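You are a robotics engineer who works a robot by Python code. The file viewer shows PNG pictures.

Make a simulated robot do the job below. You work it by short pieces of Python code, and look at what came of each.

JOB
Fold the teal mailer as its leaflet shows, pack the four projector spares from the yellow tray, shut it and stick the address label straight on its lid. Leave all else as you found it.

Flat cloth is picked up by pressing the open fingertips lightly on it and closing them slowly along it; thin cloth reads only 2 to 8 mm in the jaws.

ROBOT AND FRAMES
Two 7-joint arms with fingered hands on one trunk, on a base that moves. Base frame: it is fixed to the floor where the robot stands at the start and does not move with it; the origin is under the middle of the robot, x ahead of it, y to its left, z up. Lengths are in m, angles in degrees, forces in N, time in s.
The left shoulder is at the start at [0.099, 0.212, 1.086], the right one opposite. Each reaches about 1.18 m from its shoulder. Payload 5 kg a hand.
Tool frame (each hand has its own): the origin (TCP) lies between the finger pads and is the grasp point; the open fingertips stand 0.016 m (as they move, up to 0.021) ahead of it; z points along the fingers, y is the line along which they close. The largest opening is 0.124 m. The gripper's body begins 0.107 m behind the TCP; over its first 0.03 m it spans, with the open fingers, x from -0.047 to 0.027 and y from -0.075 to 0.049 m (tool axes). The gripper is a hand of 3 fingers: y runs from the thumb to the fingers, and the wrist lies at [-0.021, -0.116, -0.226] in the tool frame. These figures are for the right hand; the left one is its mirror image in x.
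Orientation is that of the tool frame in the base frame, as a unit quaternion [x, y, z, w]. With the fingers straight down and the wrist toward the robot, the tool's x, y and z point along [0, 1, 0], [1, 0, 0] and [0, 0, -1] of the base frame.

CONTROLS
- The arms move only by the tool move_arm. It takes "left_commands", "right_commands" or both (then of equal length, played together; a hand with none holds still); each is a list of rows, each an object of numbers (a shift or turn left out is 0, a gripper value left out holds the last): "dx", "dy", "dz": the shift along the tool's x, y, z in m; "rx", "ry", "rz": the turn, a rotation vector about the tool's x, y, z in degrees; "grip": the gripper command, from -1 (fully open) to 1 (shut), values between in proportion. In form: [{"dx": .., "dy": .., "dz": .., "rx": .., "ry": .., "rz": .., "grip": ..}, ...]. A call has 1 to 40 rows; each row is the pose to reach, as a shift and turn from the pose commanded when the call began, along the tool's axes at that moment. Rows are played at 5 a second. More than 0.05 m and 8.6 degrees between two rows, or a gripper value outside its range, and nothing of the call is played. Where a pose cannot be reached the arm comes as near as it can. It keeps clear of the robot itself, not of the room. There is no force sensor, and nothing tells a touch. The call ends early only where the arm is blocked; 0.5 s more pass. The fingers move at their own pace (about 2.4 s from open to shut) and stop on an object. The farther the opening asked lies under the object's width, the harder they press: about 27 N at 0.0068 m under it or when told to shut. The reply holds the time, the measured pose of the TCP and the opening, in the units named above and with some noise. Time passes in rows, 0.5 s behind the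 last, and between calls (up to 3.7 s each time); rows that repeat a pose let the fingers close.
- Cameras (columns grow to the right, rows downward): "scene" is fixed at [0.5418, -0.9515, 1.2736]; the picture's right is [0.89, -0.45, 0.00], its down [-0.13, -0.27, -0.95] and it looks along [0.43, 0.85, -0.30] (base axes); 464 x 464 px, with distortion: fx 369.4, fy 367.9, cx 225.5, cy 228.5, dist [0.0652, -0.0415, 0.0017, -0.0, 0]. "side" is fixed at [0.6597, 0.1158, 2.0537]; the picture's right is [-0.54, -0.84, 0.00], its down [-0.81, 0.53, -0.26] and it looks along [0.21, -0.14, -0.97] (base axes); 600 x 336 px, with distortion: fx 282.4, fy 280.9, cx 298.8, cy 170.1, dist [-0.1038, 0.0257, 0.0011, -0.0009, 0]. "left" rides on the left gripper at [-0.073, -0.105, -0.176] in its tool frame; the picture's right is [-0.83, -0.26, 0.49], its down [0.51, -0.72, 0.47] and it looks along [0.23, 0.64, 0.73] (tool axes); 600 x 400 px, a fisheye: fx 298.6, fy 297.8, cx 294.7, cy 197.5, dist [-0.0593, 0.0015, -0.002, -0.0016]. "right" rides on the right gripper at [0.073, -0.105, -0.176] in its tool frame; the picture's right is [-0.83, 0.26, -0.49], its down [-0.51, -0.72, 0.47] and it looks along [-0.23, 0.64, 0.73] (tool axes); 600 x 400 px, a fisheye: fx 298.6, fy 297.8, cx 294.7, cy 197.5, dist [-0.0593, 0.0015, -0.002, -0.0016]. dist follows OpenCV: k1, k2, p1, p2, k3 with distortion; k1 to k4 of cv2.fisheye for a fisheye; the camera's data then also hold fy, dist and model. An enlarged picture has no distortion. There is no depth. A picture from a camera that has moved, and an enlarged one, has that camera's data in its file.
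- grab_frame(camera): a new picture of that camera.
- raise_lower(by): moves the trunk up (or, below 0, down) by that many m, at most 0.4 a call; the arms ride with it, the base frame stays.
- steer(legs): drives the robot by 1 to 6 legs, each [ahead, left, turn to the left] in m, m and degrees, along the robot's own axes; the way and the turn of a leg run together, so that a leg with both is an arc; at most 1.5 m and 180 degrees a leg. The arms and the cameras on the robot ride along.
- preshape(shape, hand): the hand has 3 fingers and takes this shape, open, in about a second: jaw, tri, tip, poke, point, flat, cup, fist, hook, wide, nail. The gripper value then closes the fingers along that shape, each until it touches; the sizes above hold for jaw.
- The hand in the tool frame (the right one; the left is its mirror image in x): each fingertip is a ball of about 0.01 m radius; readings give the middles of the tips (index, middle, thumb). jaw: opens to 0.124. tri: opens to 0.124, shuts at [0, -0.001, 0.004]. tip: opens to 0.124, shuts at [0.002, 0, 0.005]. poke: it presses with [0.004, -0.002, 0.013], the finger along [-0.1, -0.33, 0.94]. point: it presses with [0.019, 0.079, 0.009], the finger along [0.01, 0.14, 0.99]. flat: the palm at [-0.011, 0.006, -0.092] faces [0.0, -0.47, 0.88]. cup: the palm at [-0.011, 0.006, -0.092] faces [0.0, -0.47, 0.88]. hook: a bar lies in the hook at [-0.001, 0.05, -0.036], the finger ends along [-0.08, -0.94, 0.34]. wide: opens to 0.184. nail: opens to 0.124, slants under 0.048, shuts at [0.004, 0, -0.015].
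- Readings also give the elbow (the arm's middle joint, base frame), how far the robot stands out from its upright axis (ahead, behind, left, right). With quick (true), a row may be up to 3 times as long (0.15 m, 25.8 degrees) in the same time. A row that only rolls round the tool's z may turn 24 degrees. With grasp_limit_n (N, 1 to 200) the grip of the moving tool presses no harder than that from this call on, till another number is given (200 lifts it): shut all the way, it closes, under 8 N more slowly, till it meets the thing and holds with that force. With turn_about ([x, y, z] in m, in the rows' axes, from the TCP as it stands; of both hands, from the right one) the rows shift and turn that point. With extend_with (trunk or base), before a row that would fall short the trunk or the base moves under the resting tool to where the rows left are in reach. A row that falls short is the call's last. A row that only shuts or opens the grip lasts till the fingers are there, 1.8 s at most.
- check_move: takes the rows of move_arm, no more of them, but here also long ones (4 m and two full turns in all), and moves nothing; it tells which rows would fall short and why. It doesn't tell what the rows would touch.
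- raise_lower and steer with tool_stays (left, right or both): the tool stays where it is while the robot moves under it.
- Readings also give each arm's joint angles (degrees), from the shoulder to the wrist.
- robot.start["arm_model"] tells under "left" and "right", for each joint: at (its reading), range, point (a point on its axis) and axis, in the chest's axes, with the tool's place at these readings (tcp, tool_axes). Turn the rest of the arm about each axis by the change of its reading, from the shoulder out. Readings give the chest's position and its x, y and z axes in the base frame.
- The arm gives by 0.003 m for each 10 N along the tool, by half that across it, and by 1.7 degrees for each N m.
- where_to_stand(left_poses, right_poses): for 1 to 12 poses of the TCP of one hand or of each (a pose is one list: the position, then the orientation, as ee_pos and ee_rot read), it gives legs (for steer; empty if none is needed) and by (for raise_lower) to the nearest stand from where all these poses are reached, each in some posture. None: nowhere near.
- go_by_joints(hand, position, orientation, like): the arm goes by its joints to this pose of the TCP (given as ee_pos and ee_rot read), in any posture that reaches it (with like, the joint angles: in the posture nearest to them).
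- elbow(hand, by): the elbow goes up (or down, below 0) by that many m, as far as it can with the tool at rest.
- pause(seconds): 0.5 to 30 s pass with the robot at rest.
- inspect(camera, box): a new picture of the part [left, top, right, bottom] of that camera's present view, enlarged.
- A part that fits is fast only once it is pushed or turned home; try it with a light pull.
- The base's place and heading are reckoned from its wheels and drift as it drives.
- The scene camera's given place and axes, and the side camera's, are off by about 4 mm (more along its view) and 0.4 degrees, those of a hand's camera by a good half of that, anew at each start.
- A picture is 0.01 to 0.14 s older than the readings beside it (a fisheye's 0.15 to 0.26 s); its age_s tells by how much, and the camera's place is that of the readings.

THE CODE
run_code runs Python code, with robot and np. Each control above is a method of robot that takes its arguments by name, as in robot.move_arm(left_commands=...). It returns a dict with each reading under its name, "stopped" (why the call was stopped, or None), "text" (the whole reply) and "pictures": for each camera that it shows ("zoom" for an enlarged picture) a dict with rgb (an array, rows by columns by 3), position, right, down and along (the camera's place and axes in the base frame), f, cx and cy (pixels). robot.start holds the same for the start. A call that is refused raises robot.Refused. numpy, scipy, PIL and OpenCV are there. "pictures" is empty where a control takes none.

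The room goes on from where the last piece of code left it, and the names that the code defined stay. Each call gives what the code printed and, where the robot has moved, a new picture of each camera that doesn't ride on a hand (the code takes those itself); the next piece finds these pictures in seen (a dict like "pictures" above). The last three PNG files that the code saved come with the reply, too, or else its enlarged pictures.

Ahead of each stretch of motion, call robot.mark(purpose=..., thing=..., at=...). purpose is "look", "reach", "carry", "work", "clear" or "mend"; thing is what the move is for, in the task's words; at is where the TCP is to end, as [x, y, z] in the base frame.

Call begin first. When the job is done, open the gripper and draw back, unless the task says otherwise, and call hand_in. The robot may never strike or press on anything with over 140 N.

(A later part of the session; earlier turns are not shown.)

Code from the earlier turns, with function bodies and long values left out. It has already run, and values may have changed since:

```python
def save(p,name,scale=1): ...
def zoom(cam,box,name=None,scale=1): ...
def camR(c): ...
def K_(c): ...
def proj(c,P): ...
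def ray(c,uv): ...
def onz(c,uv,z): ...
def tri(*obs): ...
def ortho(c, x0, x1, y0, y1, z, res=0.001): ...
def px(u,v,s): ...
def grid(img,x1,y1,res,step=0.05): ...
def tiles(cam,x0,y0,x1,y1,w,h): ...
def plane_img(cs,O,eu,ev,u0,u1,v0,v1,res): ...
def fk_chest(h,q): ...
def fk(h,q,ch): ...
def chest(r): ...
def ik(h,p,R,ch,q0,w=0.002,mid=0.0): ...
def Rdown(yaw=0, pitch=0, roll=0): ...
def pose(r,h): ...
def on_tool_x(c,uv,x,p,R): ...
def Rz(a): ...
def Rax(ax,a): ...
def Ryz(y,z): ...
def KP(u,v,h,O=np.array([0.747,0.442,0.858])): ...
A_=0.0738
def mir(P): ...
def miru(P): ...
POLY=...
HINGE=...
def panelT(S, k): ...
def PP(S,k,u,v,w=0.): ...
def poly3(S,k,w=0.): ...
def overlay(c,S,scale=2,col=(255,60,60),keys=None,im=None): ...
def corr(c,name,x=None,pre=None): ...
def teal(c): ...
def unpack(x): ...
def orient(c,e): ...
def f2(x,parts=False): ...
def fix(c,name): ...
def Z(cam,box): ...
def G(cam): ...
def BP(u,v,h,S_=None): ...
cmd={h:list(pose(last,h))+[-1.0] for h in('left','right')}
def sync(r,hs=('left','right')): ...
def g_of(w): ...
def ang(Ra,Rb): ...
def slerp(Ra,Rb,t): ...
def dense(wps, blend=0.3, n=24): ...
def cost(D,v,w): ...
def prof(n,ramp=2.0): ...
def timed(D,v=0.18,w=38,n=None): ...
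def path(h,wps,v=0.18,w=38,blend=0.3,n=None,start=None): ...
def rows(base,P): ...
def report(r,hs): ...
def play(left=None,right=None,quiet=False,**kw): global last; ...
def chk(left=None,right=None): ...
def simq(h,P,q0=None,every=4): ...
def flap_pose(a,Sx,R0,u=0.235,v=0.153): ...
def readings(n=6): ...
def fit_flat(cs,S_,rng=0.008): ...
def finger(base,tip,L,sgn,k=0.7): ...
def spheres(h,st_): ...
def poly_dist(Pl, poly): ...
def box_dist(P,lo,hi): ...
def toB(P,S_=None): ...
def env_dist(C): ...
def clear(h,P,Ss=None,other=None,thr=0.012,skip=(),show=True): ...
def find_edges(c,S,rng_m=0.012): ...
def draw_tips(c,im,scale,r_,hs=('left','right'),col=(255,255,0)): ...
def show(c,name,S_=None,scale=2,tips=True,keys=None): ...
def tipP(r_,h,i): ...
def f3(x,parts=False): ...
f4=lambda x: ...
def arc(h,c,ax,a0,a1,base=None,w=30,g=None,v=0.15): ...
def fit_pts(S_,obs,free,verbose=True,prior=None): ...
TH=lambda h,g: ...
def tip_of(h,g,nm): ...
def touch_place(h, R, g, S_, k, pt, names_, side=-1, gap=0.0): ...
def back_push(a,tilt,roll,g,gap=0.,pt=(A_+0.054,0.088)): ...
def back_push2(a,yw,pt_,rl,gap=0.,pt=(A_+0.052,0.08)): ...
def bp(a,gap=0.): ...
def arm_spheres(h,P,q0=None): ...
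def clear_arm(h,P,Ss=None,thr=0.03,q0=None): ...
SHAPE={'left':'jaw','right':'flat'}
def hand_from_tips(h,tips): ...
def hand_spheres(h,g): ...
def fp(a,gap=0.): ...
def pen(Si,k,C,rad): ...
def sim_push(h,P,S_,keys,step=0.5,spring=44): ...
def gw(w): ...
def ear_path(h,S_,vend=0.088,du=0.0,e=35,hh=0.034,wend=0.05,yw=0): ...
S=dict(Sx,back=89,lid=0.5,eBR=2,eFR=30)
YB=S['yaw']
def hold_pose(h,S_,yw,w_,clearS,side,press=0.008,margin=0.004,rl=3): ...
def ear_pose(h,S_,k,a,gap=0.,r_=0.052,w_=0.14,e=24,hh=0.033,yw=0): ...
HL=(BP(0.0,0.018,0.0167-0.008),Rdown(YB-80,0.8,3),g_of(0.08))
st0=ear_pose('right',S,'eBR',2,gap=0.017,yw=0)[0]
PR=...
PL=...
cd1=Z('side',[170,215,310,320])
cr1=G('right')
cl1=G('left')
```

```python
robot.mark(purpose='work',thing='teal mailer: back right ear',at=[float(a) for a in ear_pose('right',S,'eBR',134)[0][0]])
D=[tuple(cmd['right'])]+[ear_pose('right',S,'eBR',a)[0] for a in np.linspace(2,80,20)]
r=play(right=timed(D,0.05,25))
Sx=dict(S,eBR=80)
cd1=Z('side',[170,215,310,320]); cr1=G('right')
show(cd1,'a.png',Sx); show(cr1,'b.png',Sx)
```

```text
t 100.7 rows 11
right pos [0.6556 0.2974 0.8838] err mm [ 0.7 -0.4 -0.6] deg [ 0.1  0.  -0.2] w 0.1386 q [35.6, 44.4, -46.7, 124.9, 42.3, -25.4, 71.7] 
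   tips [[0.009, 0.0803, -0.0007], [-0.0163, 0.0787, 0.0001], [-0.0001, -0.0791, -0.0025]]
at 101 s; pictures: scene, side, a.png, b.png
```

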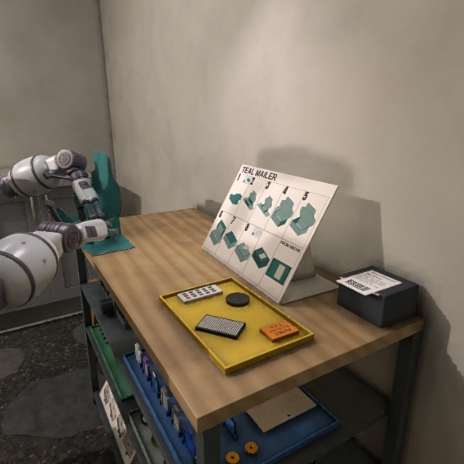

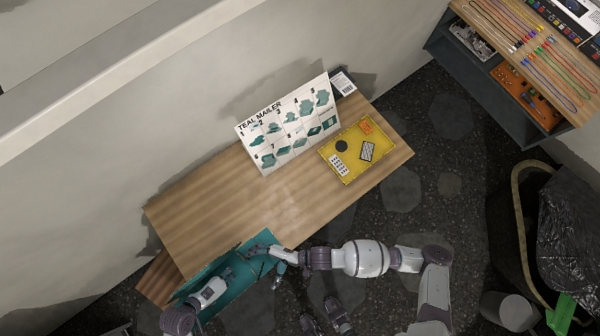

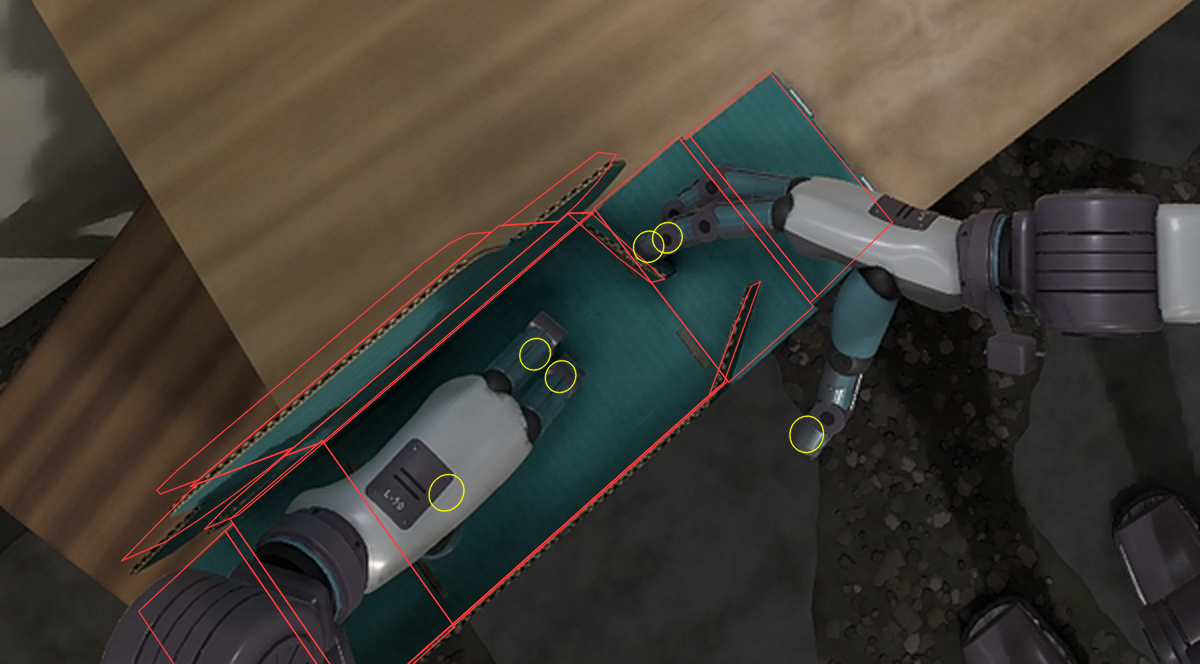

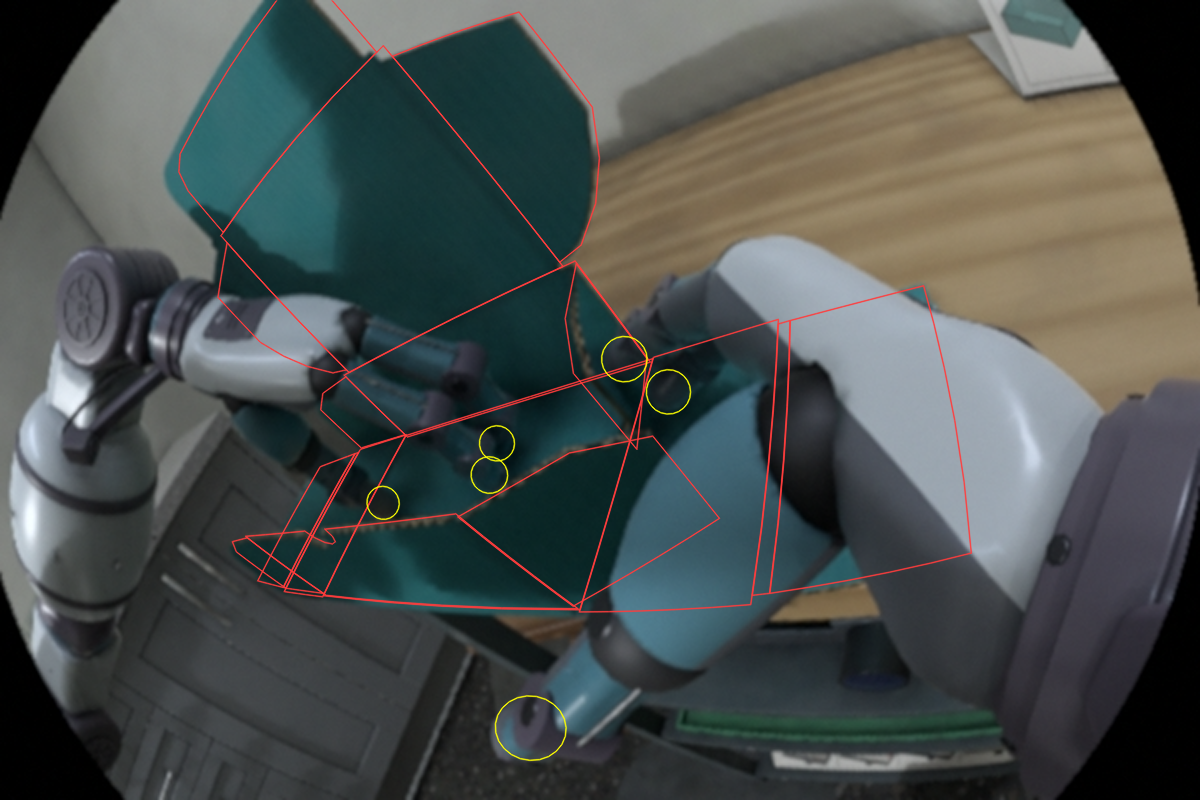

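```python
D=[ear_pose('right',S,'eBR',a)[0] for a in np.linspace(80,136,15)]
r=play(right=timed(D,0.05,25))
Sx=dict(S,eBR=132)
cd1=Z('side',[200,225,290,295]); cr1=G('right')
show(cd1,'a.png',Sx); show(cr1,'b.png',Sx)
```

```text
t 102.7 rows 7
right pos [0.6544 0.3462 0.8851] err mm [-0.1 -1.4  0.8] deg [ 0.1  0.  -0.2] w 0.1384 q [35.4, 37.2, -47.0, 124.1, 36.2, -30.4, 73.4] 
   tips [[0.0086, 0.0793, 0.0], [-0.0163, 0.0787, 0.0001], [-0.0001, -0.0791, -0.0025]]
at 103 s; pictures: scene, side, a.png, b.png
```

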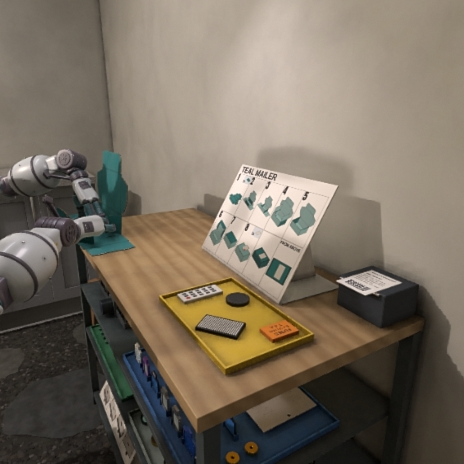

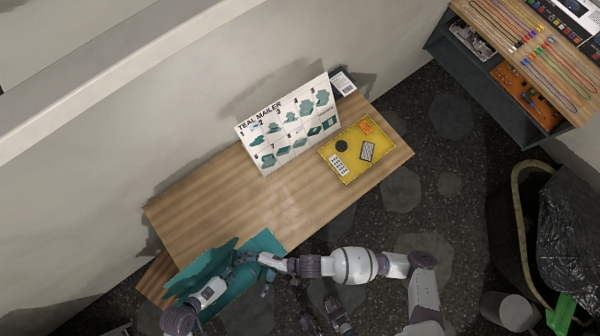

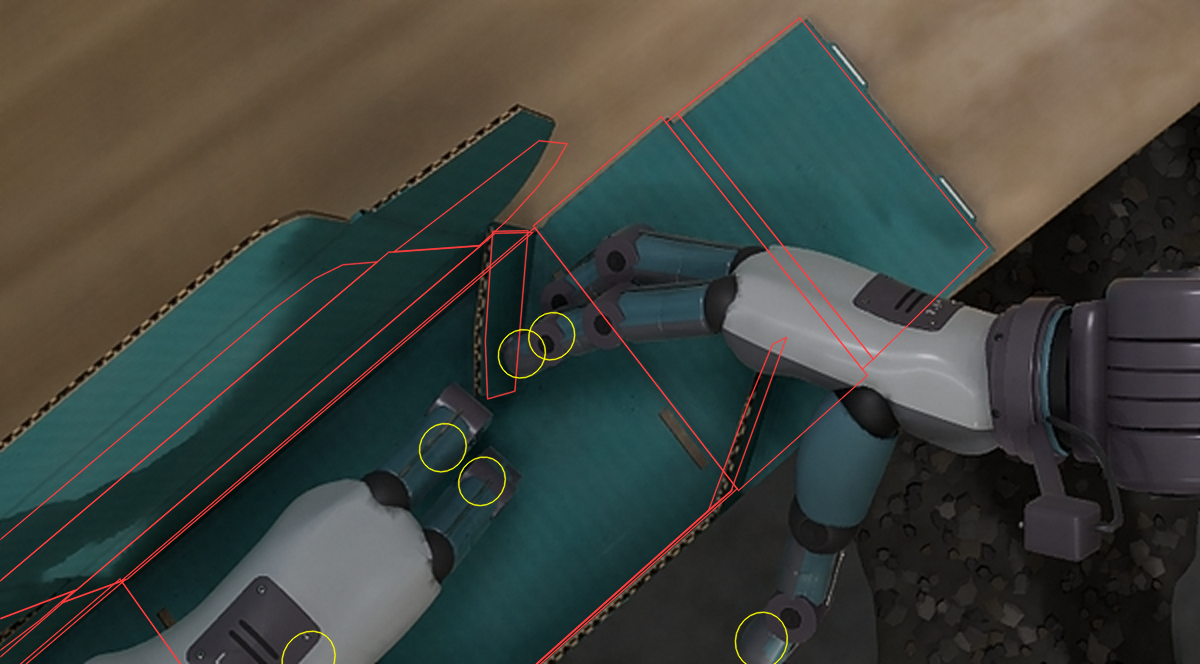

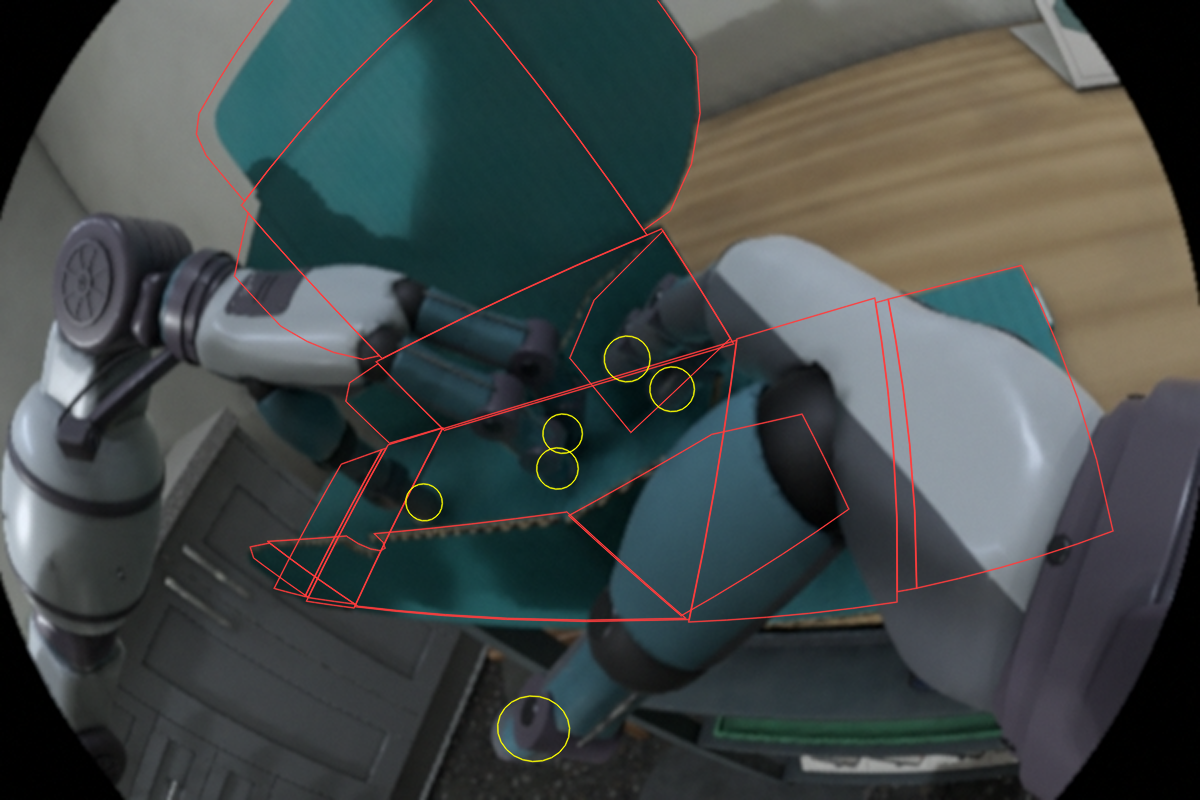

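```python
S2=dict(S,eBR=88,eFR=31)
D=[tuple(cmd['right'])]+[ear_pose('right',S,'eBR',a)[0] for a in (120,100,80,68)]
f0=ear_pose('right',S2,'eFR',31,gap=0.006)[0]
P1=timed(dense(D+[f0],0.4),0.09,25)
P2=timed([f0]+[ear_pose('right',S2,'eFR',a)[0] for a in np.linspace(31,135,25)],0.055,25)
Ss=[dict(S2,eBR=a) for a in np.interp(np.arange(len(P1)),[0,2,100],[136,88,88])]
clear('right',P1[3:],S2,[cmd['left']],thr=0.008)
robot.mark(purpose='work',thing='teal mailer: front right ear',at=[float(a) for a in P2[-1][0]])
r=play(right=P1+P2)
Sx=dict(S2,eFR=132)
cd1=Z('side',[200,225,290,295]); cr1=G('right')
show(cd1,'a.png',Sx); show(cr1,'b.png',Sx)
```

```text
right 6 rows: eFR/thT 6@5, oR/midT 7@0
t 107.9 rows 20
right pos [0.7552 0.3632 0.8839] err mm [ 1.8 -0.3 -0.8] deg [0.1 0.2 0.1] w 0.1394 q [48.5, 34.0, -52.2, 111.5, 46.3, -27.6, 69.5] 
   tips [[0.0074, 0.0789, 0.0003], [-0.0163, 0.0787, 0.0001], [-0.0006, -0.0804, -0.0022]]
at 108 s; pictures: scene, side, a.png, b.png
```

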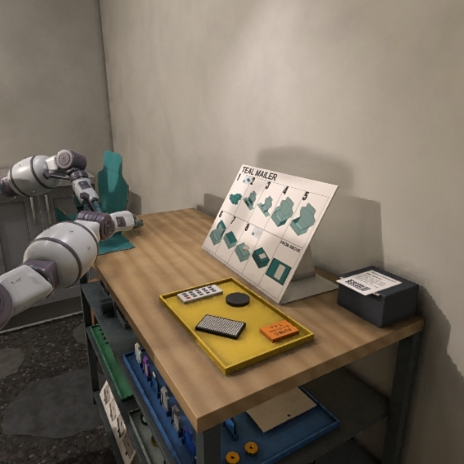

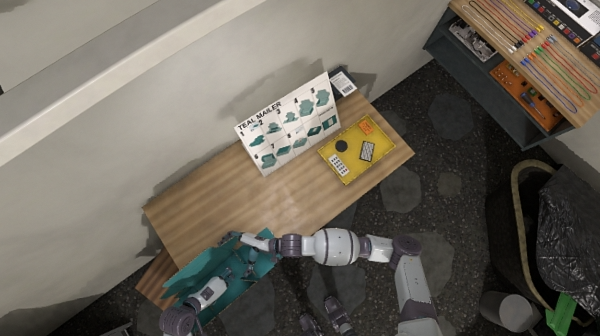

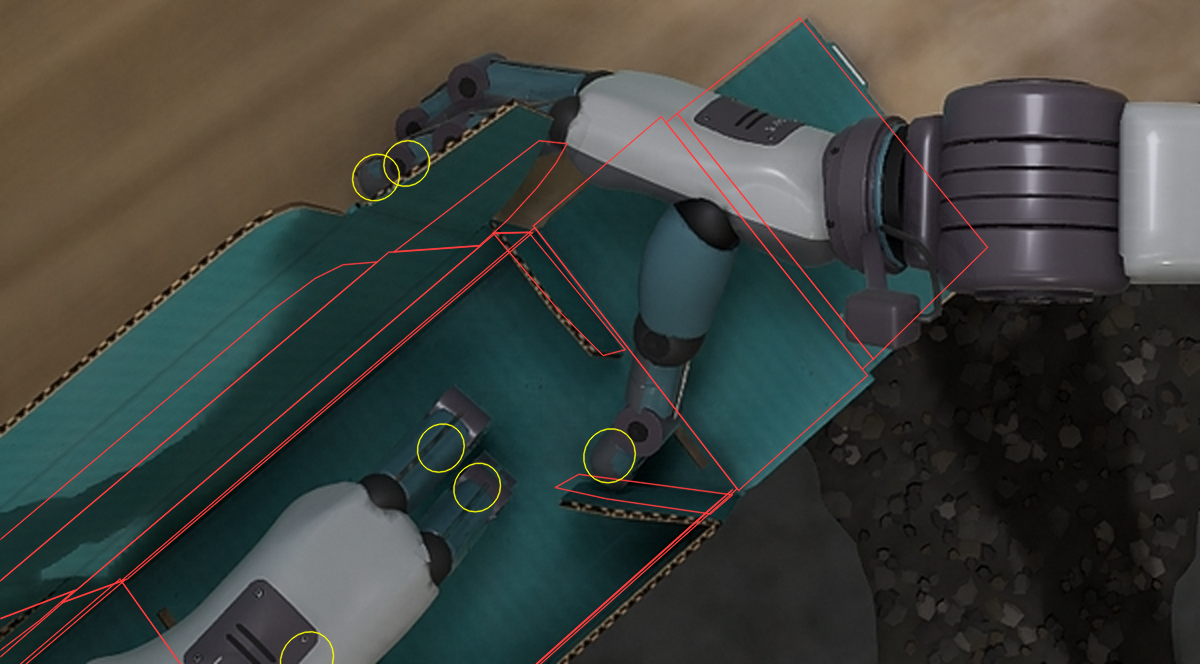

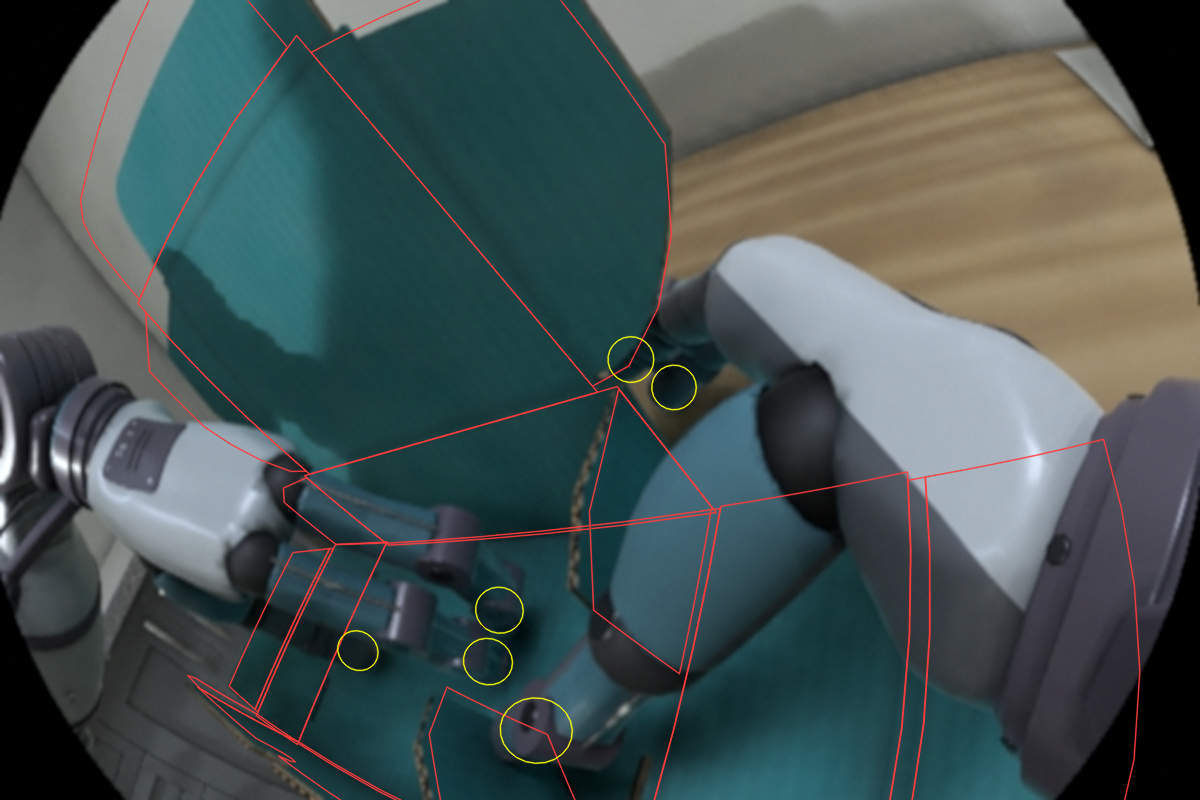

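```python
S.update(eBR=90,eFR=90,back=86,lid=-0.5,front=88)
HR=(BP(0.0,-0.018,0.0167-0.008),Rdown(YB+80,0.8,-3),gw(0.08))
Rr0=cmd['right'][1]
D=[tuple(cmd['right'])]+[ear_pose('right',S,'eFR',a)[0] for a in (110,85,70)]
PRa=dense(D+[(BP(0.04,-0.225,0.06),slerp(Rr0,HR[1],0.1),gw(0.11)),(BP(-0.005,-0.2,0.115),slerp(Rr0,HR[1],0.6),gw(0.08)),(HR[0]+[0,0,0.11],HR[1],HR[2]),(HR[0]+[0,0,0.018],HR[1],HR[2])],0.45)
PR=timed(PRa,0.17,38); PR+=path('right',[HR],v=0.035,start=PR[-1])
SHAPE['left']='wide'; eL0=ear_pose('left',S,'eBL',0,gap=0.017,w_=0.184)[0]; print(toB(eL0[0])); SHAPE['left']='jaw'
preL=(eL0[0]+Rz(YB)@[0,0.065,0.02],eL0[1],-1.0)
PL=[tuple(cmd['left'])]*3+path('left',[(cmd['left'][0]+[0,0,0.04],),(BP(0.0,0.2,0.07),None,g_of(0.08)),(BP(0.0,0.27,0.07),slerp(cmd['left'][1],eL0[1],0.5),g_of(0.11)),preL],blend=0.45)
print(len(PR),len(PL)); clear('right',PR[2:],S,PL[2:],thr=0.012,skip=('base','table')); clear('left',PL,S,thr=0.012,skip=('base','table')); clear_arm('right',PR,S); clear_arm('left',PL,S); simq('right',PR,every=5); qL=simq('left',PL,every=5)
SHAPE['left']='wide'
for k,S_,w_ in (('eBL',S,0.184),('eFL',dict(S,eBL=90),0.14)):
    E_=[ear_pose('left',S_,k,a,w_=w_) for a in np.linspace(0,134,14)]
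    print(k); clear('left',[e[0] for e in E_],[e[1] for e in E_],[HR],thr=0.008); clear('right',[HR]*14,[e[1] for e in E_],thr=0.01,skip=('base','table')); clear_arm('left',[e[0] for e in E_],[e[1] for e in E_],q0=qL); simq('left',[e[0] for e in E_],qL,every=6)
SHAPE['left']='jaw'
```

```text
[0.0022 0.1501 0.0203]
25 23
right 23 rows: fR/mid1 2@8, fR/mid2 2@8
left 23 rows: 
right arm: 
left arm: 
0 [0.76  0.348 0.886] [ 49.  36. -53. 111.  49. -26.  68.] 0.0 0.0 elbow [ 0.4  -0.23  0.93]
5 [0.749 0.227 0.925] [ 61.  53. -58. 114.  89. -27.  25.] 0.0 0.0 elbow [ 0.41 -0.33  1.05]
10 [0.715 0.254 0.963] [ 74.  49. -62. 117.  87. -46.   5.] 0.0 0.0 elbow [ 0.47 -0.31  1.08]
15 [0.696 0.4   0.97 ] [ 88.  27. -74. 114.  73. -63.  -2.] 0.0 0.0 elbow [ 0.61 -0.15  1.1 ]
20 [0.694 0.422 0.877] [ 84.  23. -79. 109.  66. -59.  -7.] 0.0 0.0 elbow [ 0.6  -0.13  1.07]
24 [0.694 0.422 0.862] [ 83.  23. -80. 108.  65. -58.  -8.] 0.0 0.0 elbow [ 0.6  -0.13  1.06]
0 [0.689 0.458 0.862] [ 34.  45. -15. 121.  71. -79. -37.] 0.0 0.0 elbow [0.3  0.79 0.95]
5 [0.682 0.512 0.908] [ 32.  51.  -8. 122.  79. -81. -39.] 0.0 0.0 elbow [0.29 0.82 0.98]
10 [0.663 0.663 0.923] [ 17.  54.  15. 110.  97. -83. -45.] 0.0 0.0 elbow [0.21 0.85 1.01]
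15 [0.66  0.694 0.918] [ 11.  47.  25. 103. 105. -78. -25.] 0.0 0.0 elbow [0.17 0.82 0.97]
20 [0.665 0.662 0.898] [  4.  37.  28. 106. 104. -64.   3.] 0.0 0.0 elbow [0.11 0.76 0.92]
22 [0.666 0.654 0.893] [  2.  35.  28. 108. 102. -61.   9.] 0.0 0.0 elbow [0.1  0.75 0.92]
eBL
left 14 rows: eBL/idx2 -11@0, eBL/idx3 -5@0, eBL/idxT -0@2, eBL/mid2 8@0, eBL/mid3 3@0, eBL/midT 2@0, eFL/palm -12@13, oL/midT 6@1
right 14 rows: eBL/mid1 6@13, eBL/mid2 6@13
left arm: 
0 [0.658 0.587 0.874] [  1.  32.  23. 114.  97. -56.  11.] 0.0 0.0 elbow [0.08 0.72 0.9 ]
6 [0.61  0.562 0.878] [ -6.  29.  26. 120.  96. -55.  11.] 0.0 0.0 elbow [0.03 0.7  0.91]
12 [0.608 0.508 0.878] [ -6.  27.  21. 125.  89. -52.  16.] 0.0 0.0 elbow [0.03 0.68 0.9 ]
13 [0.614 0.5   0.878] [ -5.  27.  20. 125.  88. -52.  17.] 0.0 0.0 elbow [0.03 0.68 0.9 ]
eFL
left 14 rows: eFL/th2 -1@0, eFL/th3 -1@0, eFL/thT -0@8, oL/midT 7@0
right 14 rows: 
left arm: 
0 [0.665 0.602 0.884] [  2.  33.  24. 112.  98. -57.  12.] 0.0 0.0 elbow [0.09 0.73 0.91]
6 [0.719 0.591 0.886] [  9.  35.  19. 108.  95. -56.  14.] 0.0 0.0 elbow [0.14 0.74 0.9 ]
12 [0.735 0.539 0.886] [ 11.  33.  14. 111.  89. -52.  19.] 0.0 0.0 elbow [0.16 0.72 0.89]
13 [0.731 0.53  0.886] [ 11.  33.  13. 112.  88. -52.  20.] 0.0 0.0 elbow [0.15 0.72 0.89]
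at 108 s; pictures: none, as the robot has not moved
```

```python
SHAPE['left']='wide'
for e_,w_ in ((45,0.175),(52,0.175),(52,0.165)):
    E_=[ear_pose('left',S,'eBL',a,w_=w_,e=e_) for a in np.linspace(0,134,14)]
    print(e_,w_); clear('left',[e[0] for e in E_],[e[1] for e in E_],[HR],thr=0.008); clear('left',[ear_pose('left',S,'eBL',0,gap=0.014,w_=w_,e=e_)[0]],S,thr=0.01)
SHAPE['left']='jaw'
PRa=dense(D+[(BP(0.02,-0.23,0.05),slerp(Rr0,HR[1],0.05),gw(0.11)),(BP(-0.03,-0.21,0.115),slerp(Rr0,HR[1],0.6),gw(0.08)),(HR[0]+Rz(YB)@[-0.008,0,0.11],HR[1],HR[2]),(HR[0]+[0,0,0.018],HR[1],HR[2])],0.45)
PR=timed(PRa,0.17,38); PR+=path('right',[HR],v=0.035,start=PR[-1]); clear('right',PR[2:],S,PL[2:],thr=0.014,skip=('base','table'))
```

```text
45 0.175
left 14 rows: eBL/idx2 -11@0, eBL/idx3 -5@0, eBL/idxT -0@2, eBL/mid3 5@0, eBL/midT 1@0
left 1 rows: eBL/idx1 9@0, eBL/idx2 -3@0, eBL/idx3 9@0, eFL/th2 8@0, eFL/th3 8@0, eFL/thT 8@0
52 0.175
left 14 rows: eBL/idx2 -12@0, eBL/idx3 -5@0, eBL/idxT -0@2, eBL/mid3 6@0, eBL/midT 1@0
left 1 rows: eBL/idx1 9@0, eBL/idx2 -3@0, eBL/idx3 9@0, eFL/th2 7@0, eFL/th3 8@0, eFL/thT 8@0
52 0.165
left 14 rows: eBL/idx2 -12@0, eBL/idx3 -5@0, eBL/idxT -0@12, eBL/mid3 6@0, eBL/midT 1@0
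left 1 rows: eBL/idx1 10@0, eBL/idx2 -2@0, eBL/idx3 9@0, eFL/th2 -2@0, eFL/th3 -2@0, eFL/thT -2@0
right 24 rows:
at 108 s; pictures: none, as the robot has not moved
```

```python
import inspect as _i
print({k:np.round(np.array(v),4).tolist() for k,v in POLY.items() if k in('eFL','fL','oL','sL','iL','lid','tuck','front','back')})
print({k:(v[0],np.round(v[1],4).tolist(),np.round(v[2],2).tolist()) for k,v in HINGE.items()})
c=Z('side',[170,215,310,320]); show(c,'a.png',S,scale=1)
c2=G('left'); show(c2,'b.png',S,scale=2)
c3=G('scene'); show(c3,'c.png',S,scale=2)
```

```text
{'front': [[-0.0738, 0.1125], [-0.1458, 0.1125], [-0.1458, 0.012], [-0.1398, 0.0104], [-0.1354, 0.006], [-0.1338, 0.0], [-0.1354, -0.006], [-0.1398, -0.0104], [-0.1458, -0.012], [-0.1458, -0.1125], [-0.0738, -0.1125]], 'back': [[0.0738, 0.1125], [0.1461, 0.1125], [0.1461, -0.1125], [0.0738, -0.1125]], 'lid': [[0.1461, 0.1047], [0.2908, 0.1047], [0.2908, -0.1047], [0.1461, -0.1047]], 'tuck': [[0.2908, 0.0994], [0.335, 0.0994], [0.3505, 0.093], [0.357, 0.0775], [0.357, -0.0775], [0.3505, -0.093], [0.335, -0.0994], [0.2908, -0.0994]], 'eFL': [[-0.0765, 0.1125], [-0.0774, 0.1816], [-0.1283, 0.1816], [-0.141, 0.1574], [-0.1442, 0.1125]], 'fL': [[0.149, 0.1047], [0.1525, 0.121], [0.1685, 0.141], [0.187, 0.156], [0.2088, 0.1675], [0.2618, 0.1675], [0.2834, 0.1047]], 'oL': [[-0.0748, 0.1146], [-0.0748, 0.1888], [0.0748, 0.1888], [0.0748, 0.1146]], 'sL': [[-0.0712, 0.1888], [-0.0711, 0.1953], [0.0711, 0.1953], [0.0712, 0.1888]], 'iL': [[-0.0711, 0.1953], [-0.0678, 0.2654], [0.0678, 0.2654], [0.0711, 0.1953]]}
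{'front': ('base', [-0.0738, 0.0], [0, 1, 0]), 'back': ('base', [0.0738, 0.0], [0, -1, 0]), 'lid': ('back', [0.1461, 0.0], [0, -1, 0]), 'tuck': ('lid', [0.2908, 0.0], [0, -1, 0]), 'eFL': ('front', [0.0, 0.1125], [1, 0, 0]), 'eFR': ('front', [0.0, -0.1125], [-1, 0, 0]), 'eBL': ('back', [0.0, 0.1125], [1, 0, 0]), 'eBR': ('back', [0.0, -0.1125], [-1, 0, 0]), 'fL': ('lid', [0.0, 0.1047], [1, 0, 0]), 'fR': ('lid', [0.0, -0.1047], [-1, 0, 0]), 'oL': ('base', [0.0, 0.1146], [1, 0, 0]), 'sL': ('oL', [0.0, 0.1888], [1, 0, 0]), 'iL': ('sL', [0.0, 0.1953], [1, 0, 0]), 'oR': ('base', [0.0, -0.1146], [-1, 0, 0]), 'sR': ('oR', [0.0, -0.1888], [-1, 0, 0]), 'iR': ('sR', [0.0, -0.1953], [-1, 0, 0])}
at 108 s; pictures: a.png, b.png, c.png
```

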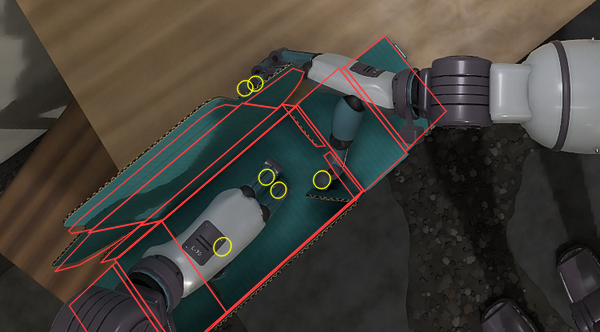

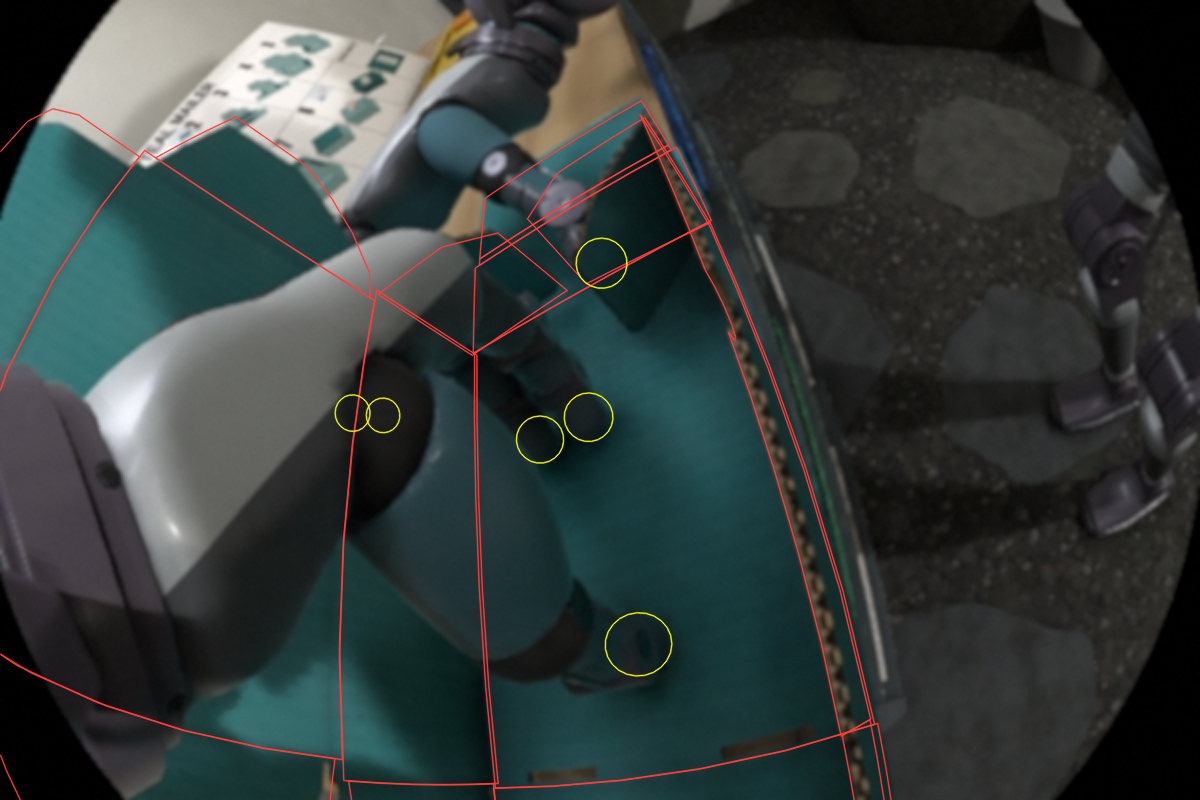

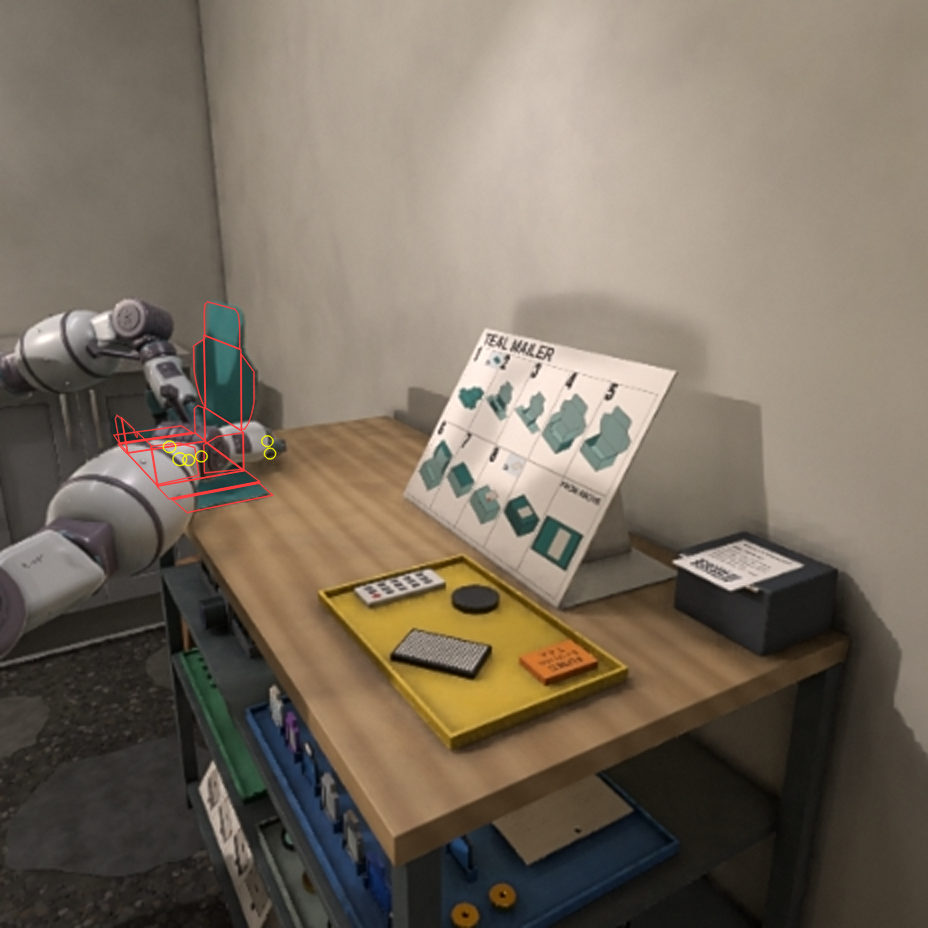

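```python
for i in range(0,len(PR),2):
    l=PL[min(i,len(PL)-1)]; r_=PR[i]
    print(i,'L',toB(l[0]).round(3),round(l[2],2),(l[1][:,2]@Rz(S['yaw'])).round(2),' R',toB(r_[0]).round(3),round(r_[2],2),(r_[1][:,2]@Rz(S['yaw'])).round(2))
print(toB(PR[-1][0]),toB(PL[-1][0]))
SHAPE['left']='wide'
for e_ in (24,45):
  for a in (0,30,60,90,120,136):
    st_,Si=ear_pose('left',S,'eBL',a,w_=0.175,e=e_,gap=0.018 if a==0 else 0)
    print(e_,a,toB(st_[0]).round(3),end=' '); clear('left',[st_],Si,other=[HR],thr=0.01)
SHAPE['left']='jaw'
```

```text
0 L [0.    0.018 0.009] -0.29 [ 0.05 -0.   -1.  ]  R [ 0.056 -0.1    0.033] -0.52 [ 0.    0.91 -0.41]
2 L [0.    0.018 0.009] -0.29 [ 0.05 -0.   -1.  ]  R [ 0.043 -0.163  0.038] -0.44 [-0.01  0.91 -0.42]
4 L [0.    0.037 0.051] -0.29 [ 0.05 -0.   -1.  ]  R [ 0.019 -0.22   0.053] -0.2 [-0.06  0.87 -0.48]
6 L [-0.     0.108  0.059] -0.29 [ 0.05 -0.   -1.  ]  R [ 0.003 -0.223  0.072] -0.09 [-0.14  0.77 -0.62]
8 L [0.    0.179 0.067] -0.33 [ 0.02 -0.04 -1.  ]  R [-0.01  -0.218  0.089] 0.0 [-0.18  0.65 -0.74]
10 L [0.    0.225 0.07 ] -0.47 [-0.08 -0.19 -0.98]  R [-0.021 -0.204  0.104] 0.08 [-0.18  0.5  -0.85]
12 L [0.    0.246 0.07 ] -0.61 [-0.15 -0.35 -0.93]  R [-0.024 -0.169  0.115] 0.12 [-0.15  0.34 -0.93]
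14 L [0.    0.256 0.067] -0.73 [-0.18 -0.51 -0.84]  R [-0.018 -0.105  0.117] 0.13 [-0.08  0.19 -0.98]
16 L [0.001 0.253 0.062] -0.83 [-0.18 -0.66 -0.73]  R [-0.01  -0.039  0.117] 0.13 [ 0.02  0.05 -1.  ]
18 L [0.001 0.24  0.054] -0.9 [-0.13 -0.78 -0.61]  R [-0.003 -0.018  0.06 ] 0.13 [ 0.05  0.   -1.  ]
20 L [0.002 0.223 0.045] -0.97 [-0.05 -0.88 -0.47]  R [-0.    -0.018  0.027] 0.13 [ 0.05  0.   -1.  ]
22 L [0.002 0.215 0.04 ] -1.0 [ 0.   -0.91 -0.41]  R [-0.    -0.018  0.019] 0.13 [ 0.05  0.   -1.  ]
24 L [0.002 0.215 0.04 ] -1.0 [ 0.   -0.91 -0.41]  R [-0.    -0.018  0.01 ] 0.13 [ 0.05  0.   -1.  ]
[-0.     -0.018   0.0087] [0.0022 0.2151 0.0403]
24 0 [0.008 0.155 0.022] left 1 rows: eBL/idx2 3@0, eFL/th2 7@0, eFL/th3 4@0, eFL/thT 4@0
24 30 [-0.038  0.153  0.026] left 1 rows: eBL/idx2 -1@0, eBL/idx3 0@0, eBL/idxT 0@0, eBL/midT 6@0, oL/mid3 10@0, oL/midT 7@0
24 60 [-0.06   0.138  0.027] left 1 rows: eBL/idx2 9@0, eBL/idx3 5@0, eBL/idxT 0@0, eBL/midT 9@0, oL/midT 9@0
24 90 [-0.072  0.113  0.028] left 1 rows: eBL/idx3 8@0, eBL/idxT 0@0, eBL/midT 10@0, oL/midT 10@0
24 120 [-0.071  0.086  0.028] left 1 rows: base/midT 10@0, eBL/idx3 9@0, eBL/idxT -0@0, eBL/midT 8@0, eFL/palm -1@0
24 136 [-0.064  0.073  0.027] left 1 rows: base/midT 9@0, eBL/idx3 9@0, eBL/idxT 0@0, eBL/midT 6@0, eFL/palm -8@0
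45 0 [0.008 0.16  0.02 ] left 1 rows: eBL/idx1 9@0, eBL/idx2 1@0, eFL/th2 4@0, eFL/th3 4@0, eFL/thT 4@0
45 30 [-0.038  0.159  0.023] left 1 rows: eBL/idx2 -3@0, eBL/idx3 -1@0, eBL/idxT 0@0, eBL/midT 10@0
45 60 [-0.06   0.143  0.025] left 1 rows: eBL/idx2 5@0, eBL/idx3 3@0, eBL/idxT 0@0
45 90 [-0.072  0.119  0.025] left 1 rows: eBL/idx3 6@0, eBL/idxT 0@0
45 120 [-0.071  0.091  0.025] left 1 rows: eBL/idx3 8@0, eBL/idxT -0@0
45 136 [-0.064  0.078  0.025] left 1 rows: eBL/idx3 7@0, eBL/idxT 0@0
at 108 s; pictures: none, as the robot has not moved
```

```python
SHAPE['left']='wide'
eL0,_=ear_pose('left',S,'eBL',0,w_=0.175,e=45,gap=0.018)
SHAPE['left']='jaw'
b0=toB(eL0[0]); print(b0)
preL=(BP(b0[0]-0.02,0.215,0.05),eL0[1],-1.0)
RL=cmd['left'][1]
PLn=path('left',[(BP(0,0.018,0.05),RL,None),(BP(0,0.16,0.066),RL,None),(BP(0.002,0.235,0.068),slerp(RL,eL0[1],0.45),-0.7),preL],v=0.18,w=38,blend=0.4)
PLn=[tuple(cmd['left'])]*2+PLn
print(len(PLn))
clear('left',PLn,S,other=PR,thr=0.012); clear_arm('left',PLn,S)
clear('right',PR,S,other=PLn,thr=0.012)
chk(PLn,PR)
```

```text
[0.0077 0.1604 0.0198]
20
left 20 rows: base/idx3 5@0, base/idxT -5@0, base/mid2 11@0, base/mid3 5@0, base/midT -4@0, base/th3 9@0, base/thT -5@0, fL/mid1 8@9, fL/mid2 8@9, table/idx3 7@0, table/idxT -3@0, table/mid3 7@0, table/midT -2@0, table/th3 11@0, table/thT -3@0
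left arm: 
right 26 rows: base/idx3 5@25, base/idxT -5@25, base/mid2 11@25, base/mid3 5@25, base/midT -4@25, base/th3 9@25, base/thT -5@25, eFR/th2 0@0, eFR/th3 -11@0, eFR/thT 2@0, table/idx3 7@25, table/idxT -3@25, table/mid3 7@25, table/midT -2@25, table/th3 11@25, table/thT -3@25
every row is in reach
left fingertips at the last pose, as now bent (base frame): [[0.701, 0.649, 0.905], [0.701, 0.665, 0.889], [0.604, 0.644, 0.901]]
right fingertips at the last pose, as now bent (base frame): [[0.69, 0.501, 0.862], [0.714, 0.5, 0.863], [0.69, 0.341, 0.862]]
at 108 s; pictures: scene, side
```

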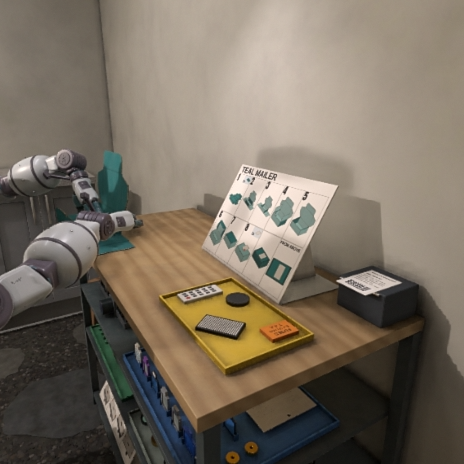

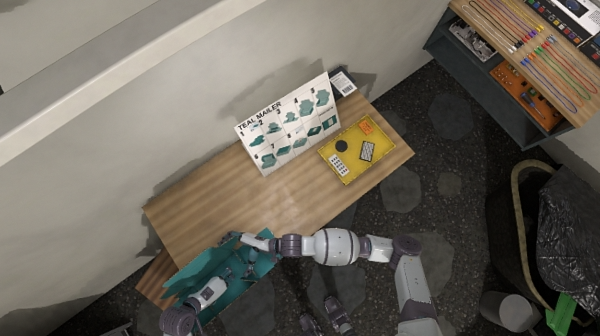

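```python
robot.mark(purpose='reach',thing='teal mailer: hold its base, reach for the left ears',at=[float(x) for x in preL[0]])
play(PLn,PR)
last=robot.preshape(shape='wide',hand='left'); cmd['left'][2]=-1.0; SHAPE['left']='wide'
report(last,['left','right'])
cs=Z('side',[170,215,310,320]); show(cs,'a.png',S,scale=2)
cl=G('left'); show(cl,'b.png',S,scale=2)
cr=G('right'); show(cr,'c.png',S,scale=2)
```

```text
t 113.4 rows 26
left pos [0.6524 0.6529 0.9024] err mm [ 0.3  1.4 -0.4] deg [ 0.1 -0.2 -0. ] w 0.1216 q [0.1, 38.3, 30.1, 119.0, 81.4, -63.5, 17.5] 
   tips [[-0.0088, 0.0709, 0.0041], [0.0149, 0.0714, 0.0051], [0.0007, -0.0726, 0.0024]]
right pos [0.6949 0.4225 0.8696] err mm [0.9 0.5 8.1] deg [-0.4  0.  -0. ] w 0.0794 q [87.3, 23.7, -84.3, 108.2, 66.7, -55.0, -5.9] 
   tips [[0.0078, 0.05, 0.0051], [-0.0164, 0.0497, 0.0054], [-0.0007, -0.0511, 0.003]]
left pos [0.6525 0.653  0.9026] err mm [ 0.4  1.5 -0.2] deg [ 0.1 -0.2 -0. ] w 0.1767 q [0.1, 38.3, 30.1, 119.0, 81.4, -63.5, 17.5] 
   tips [[-0.0088, 0.0983, -0.0166], [0.0163, 0.098, -0.0157], [0.0004, -0.1015, -0.0179]]
right pos [0.6944 0.422  0.87  ] err mm [0.4 0.  8.5] deg [-0.3  0.2 -0. ] w 0.0832 q [87.3, 23.7, -84.2, 108.2, 66.7, -55.1, -5.7] 
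   tips [[0.0094, 0.0498, 0.0055], [-0.0164, 0.0497, 0.0054], [-0.0001, -0.0519, 0.0039]]
at 114 s; pictures: scene, side, a.png, b.png, c.png
```

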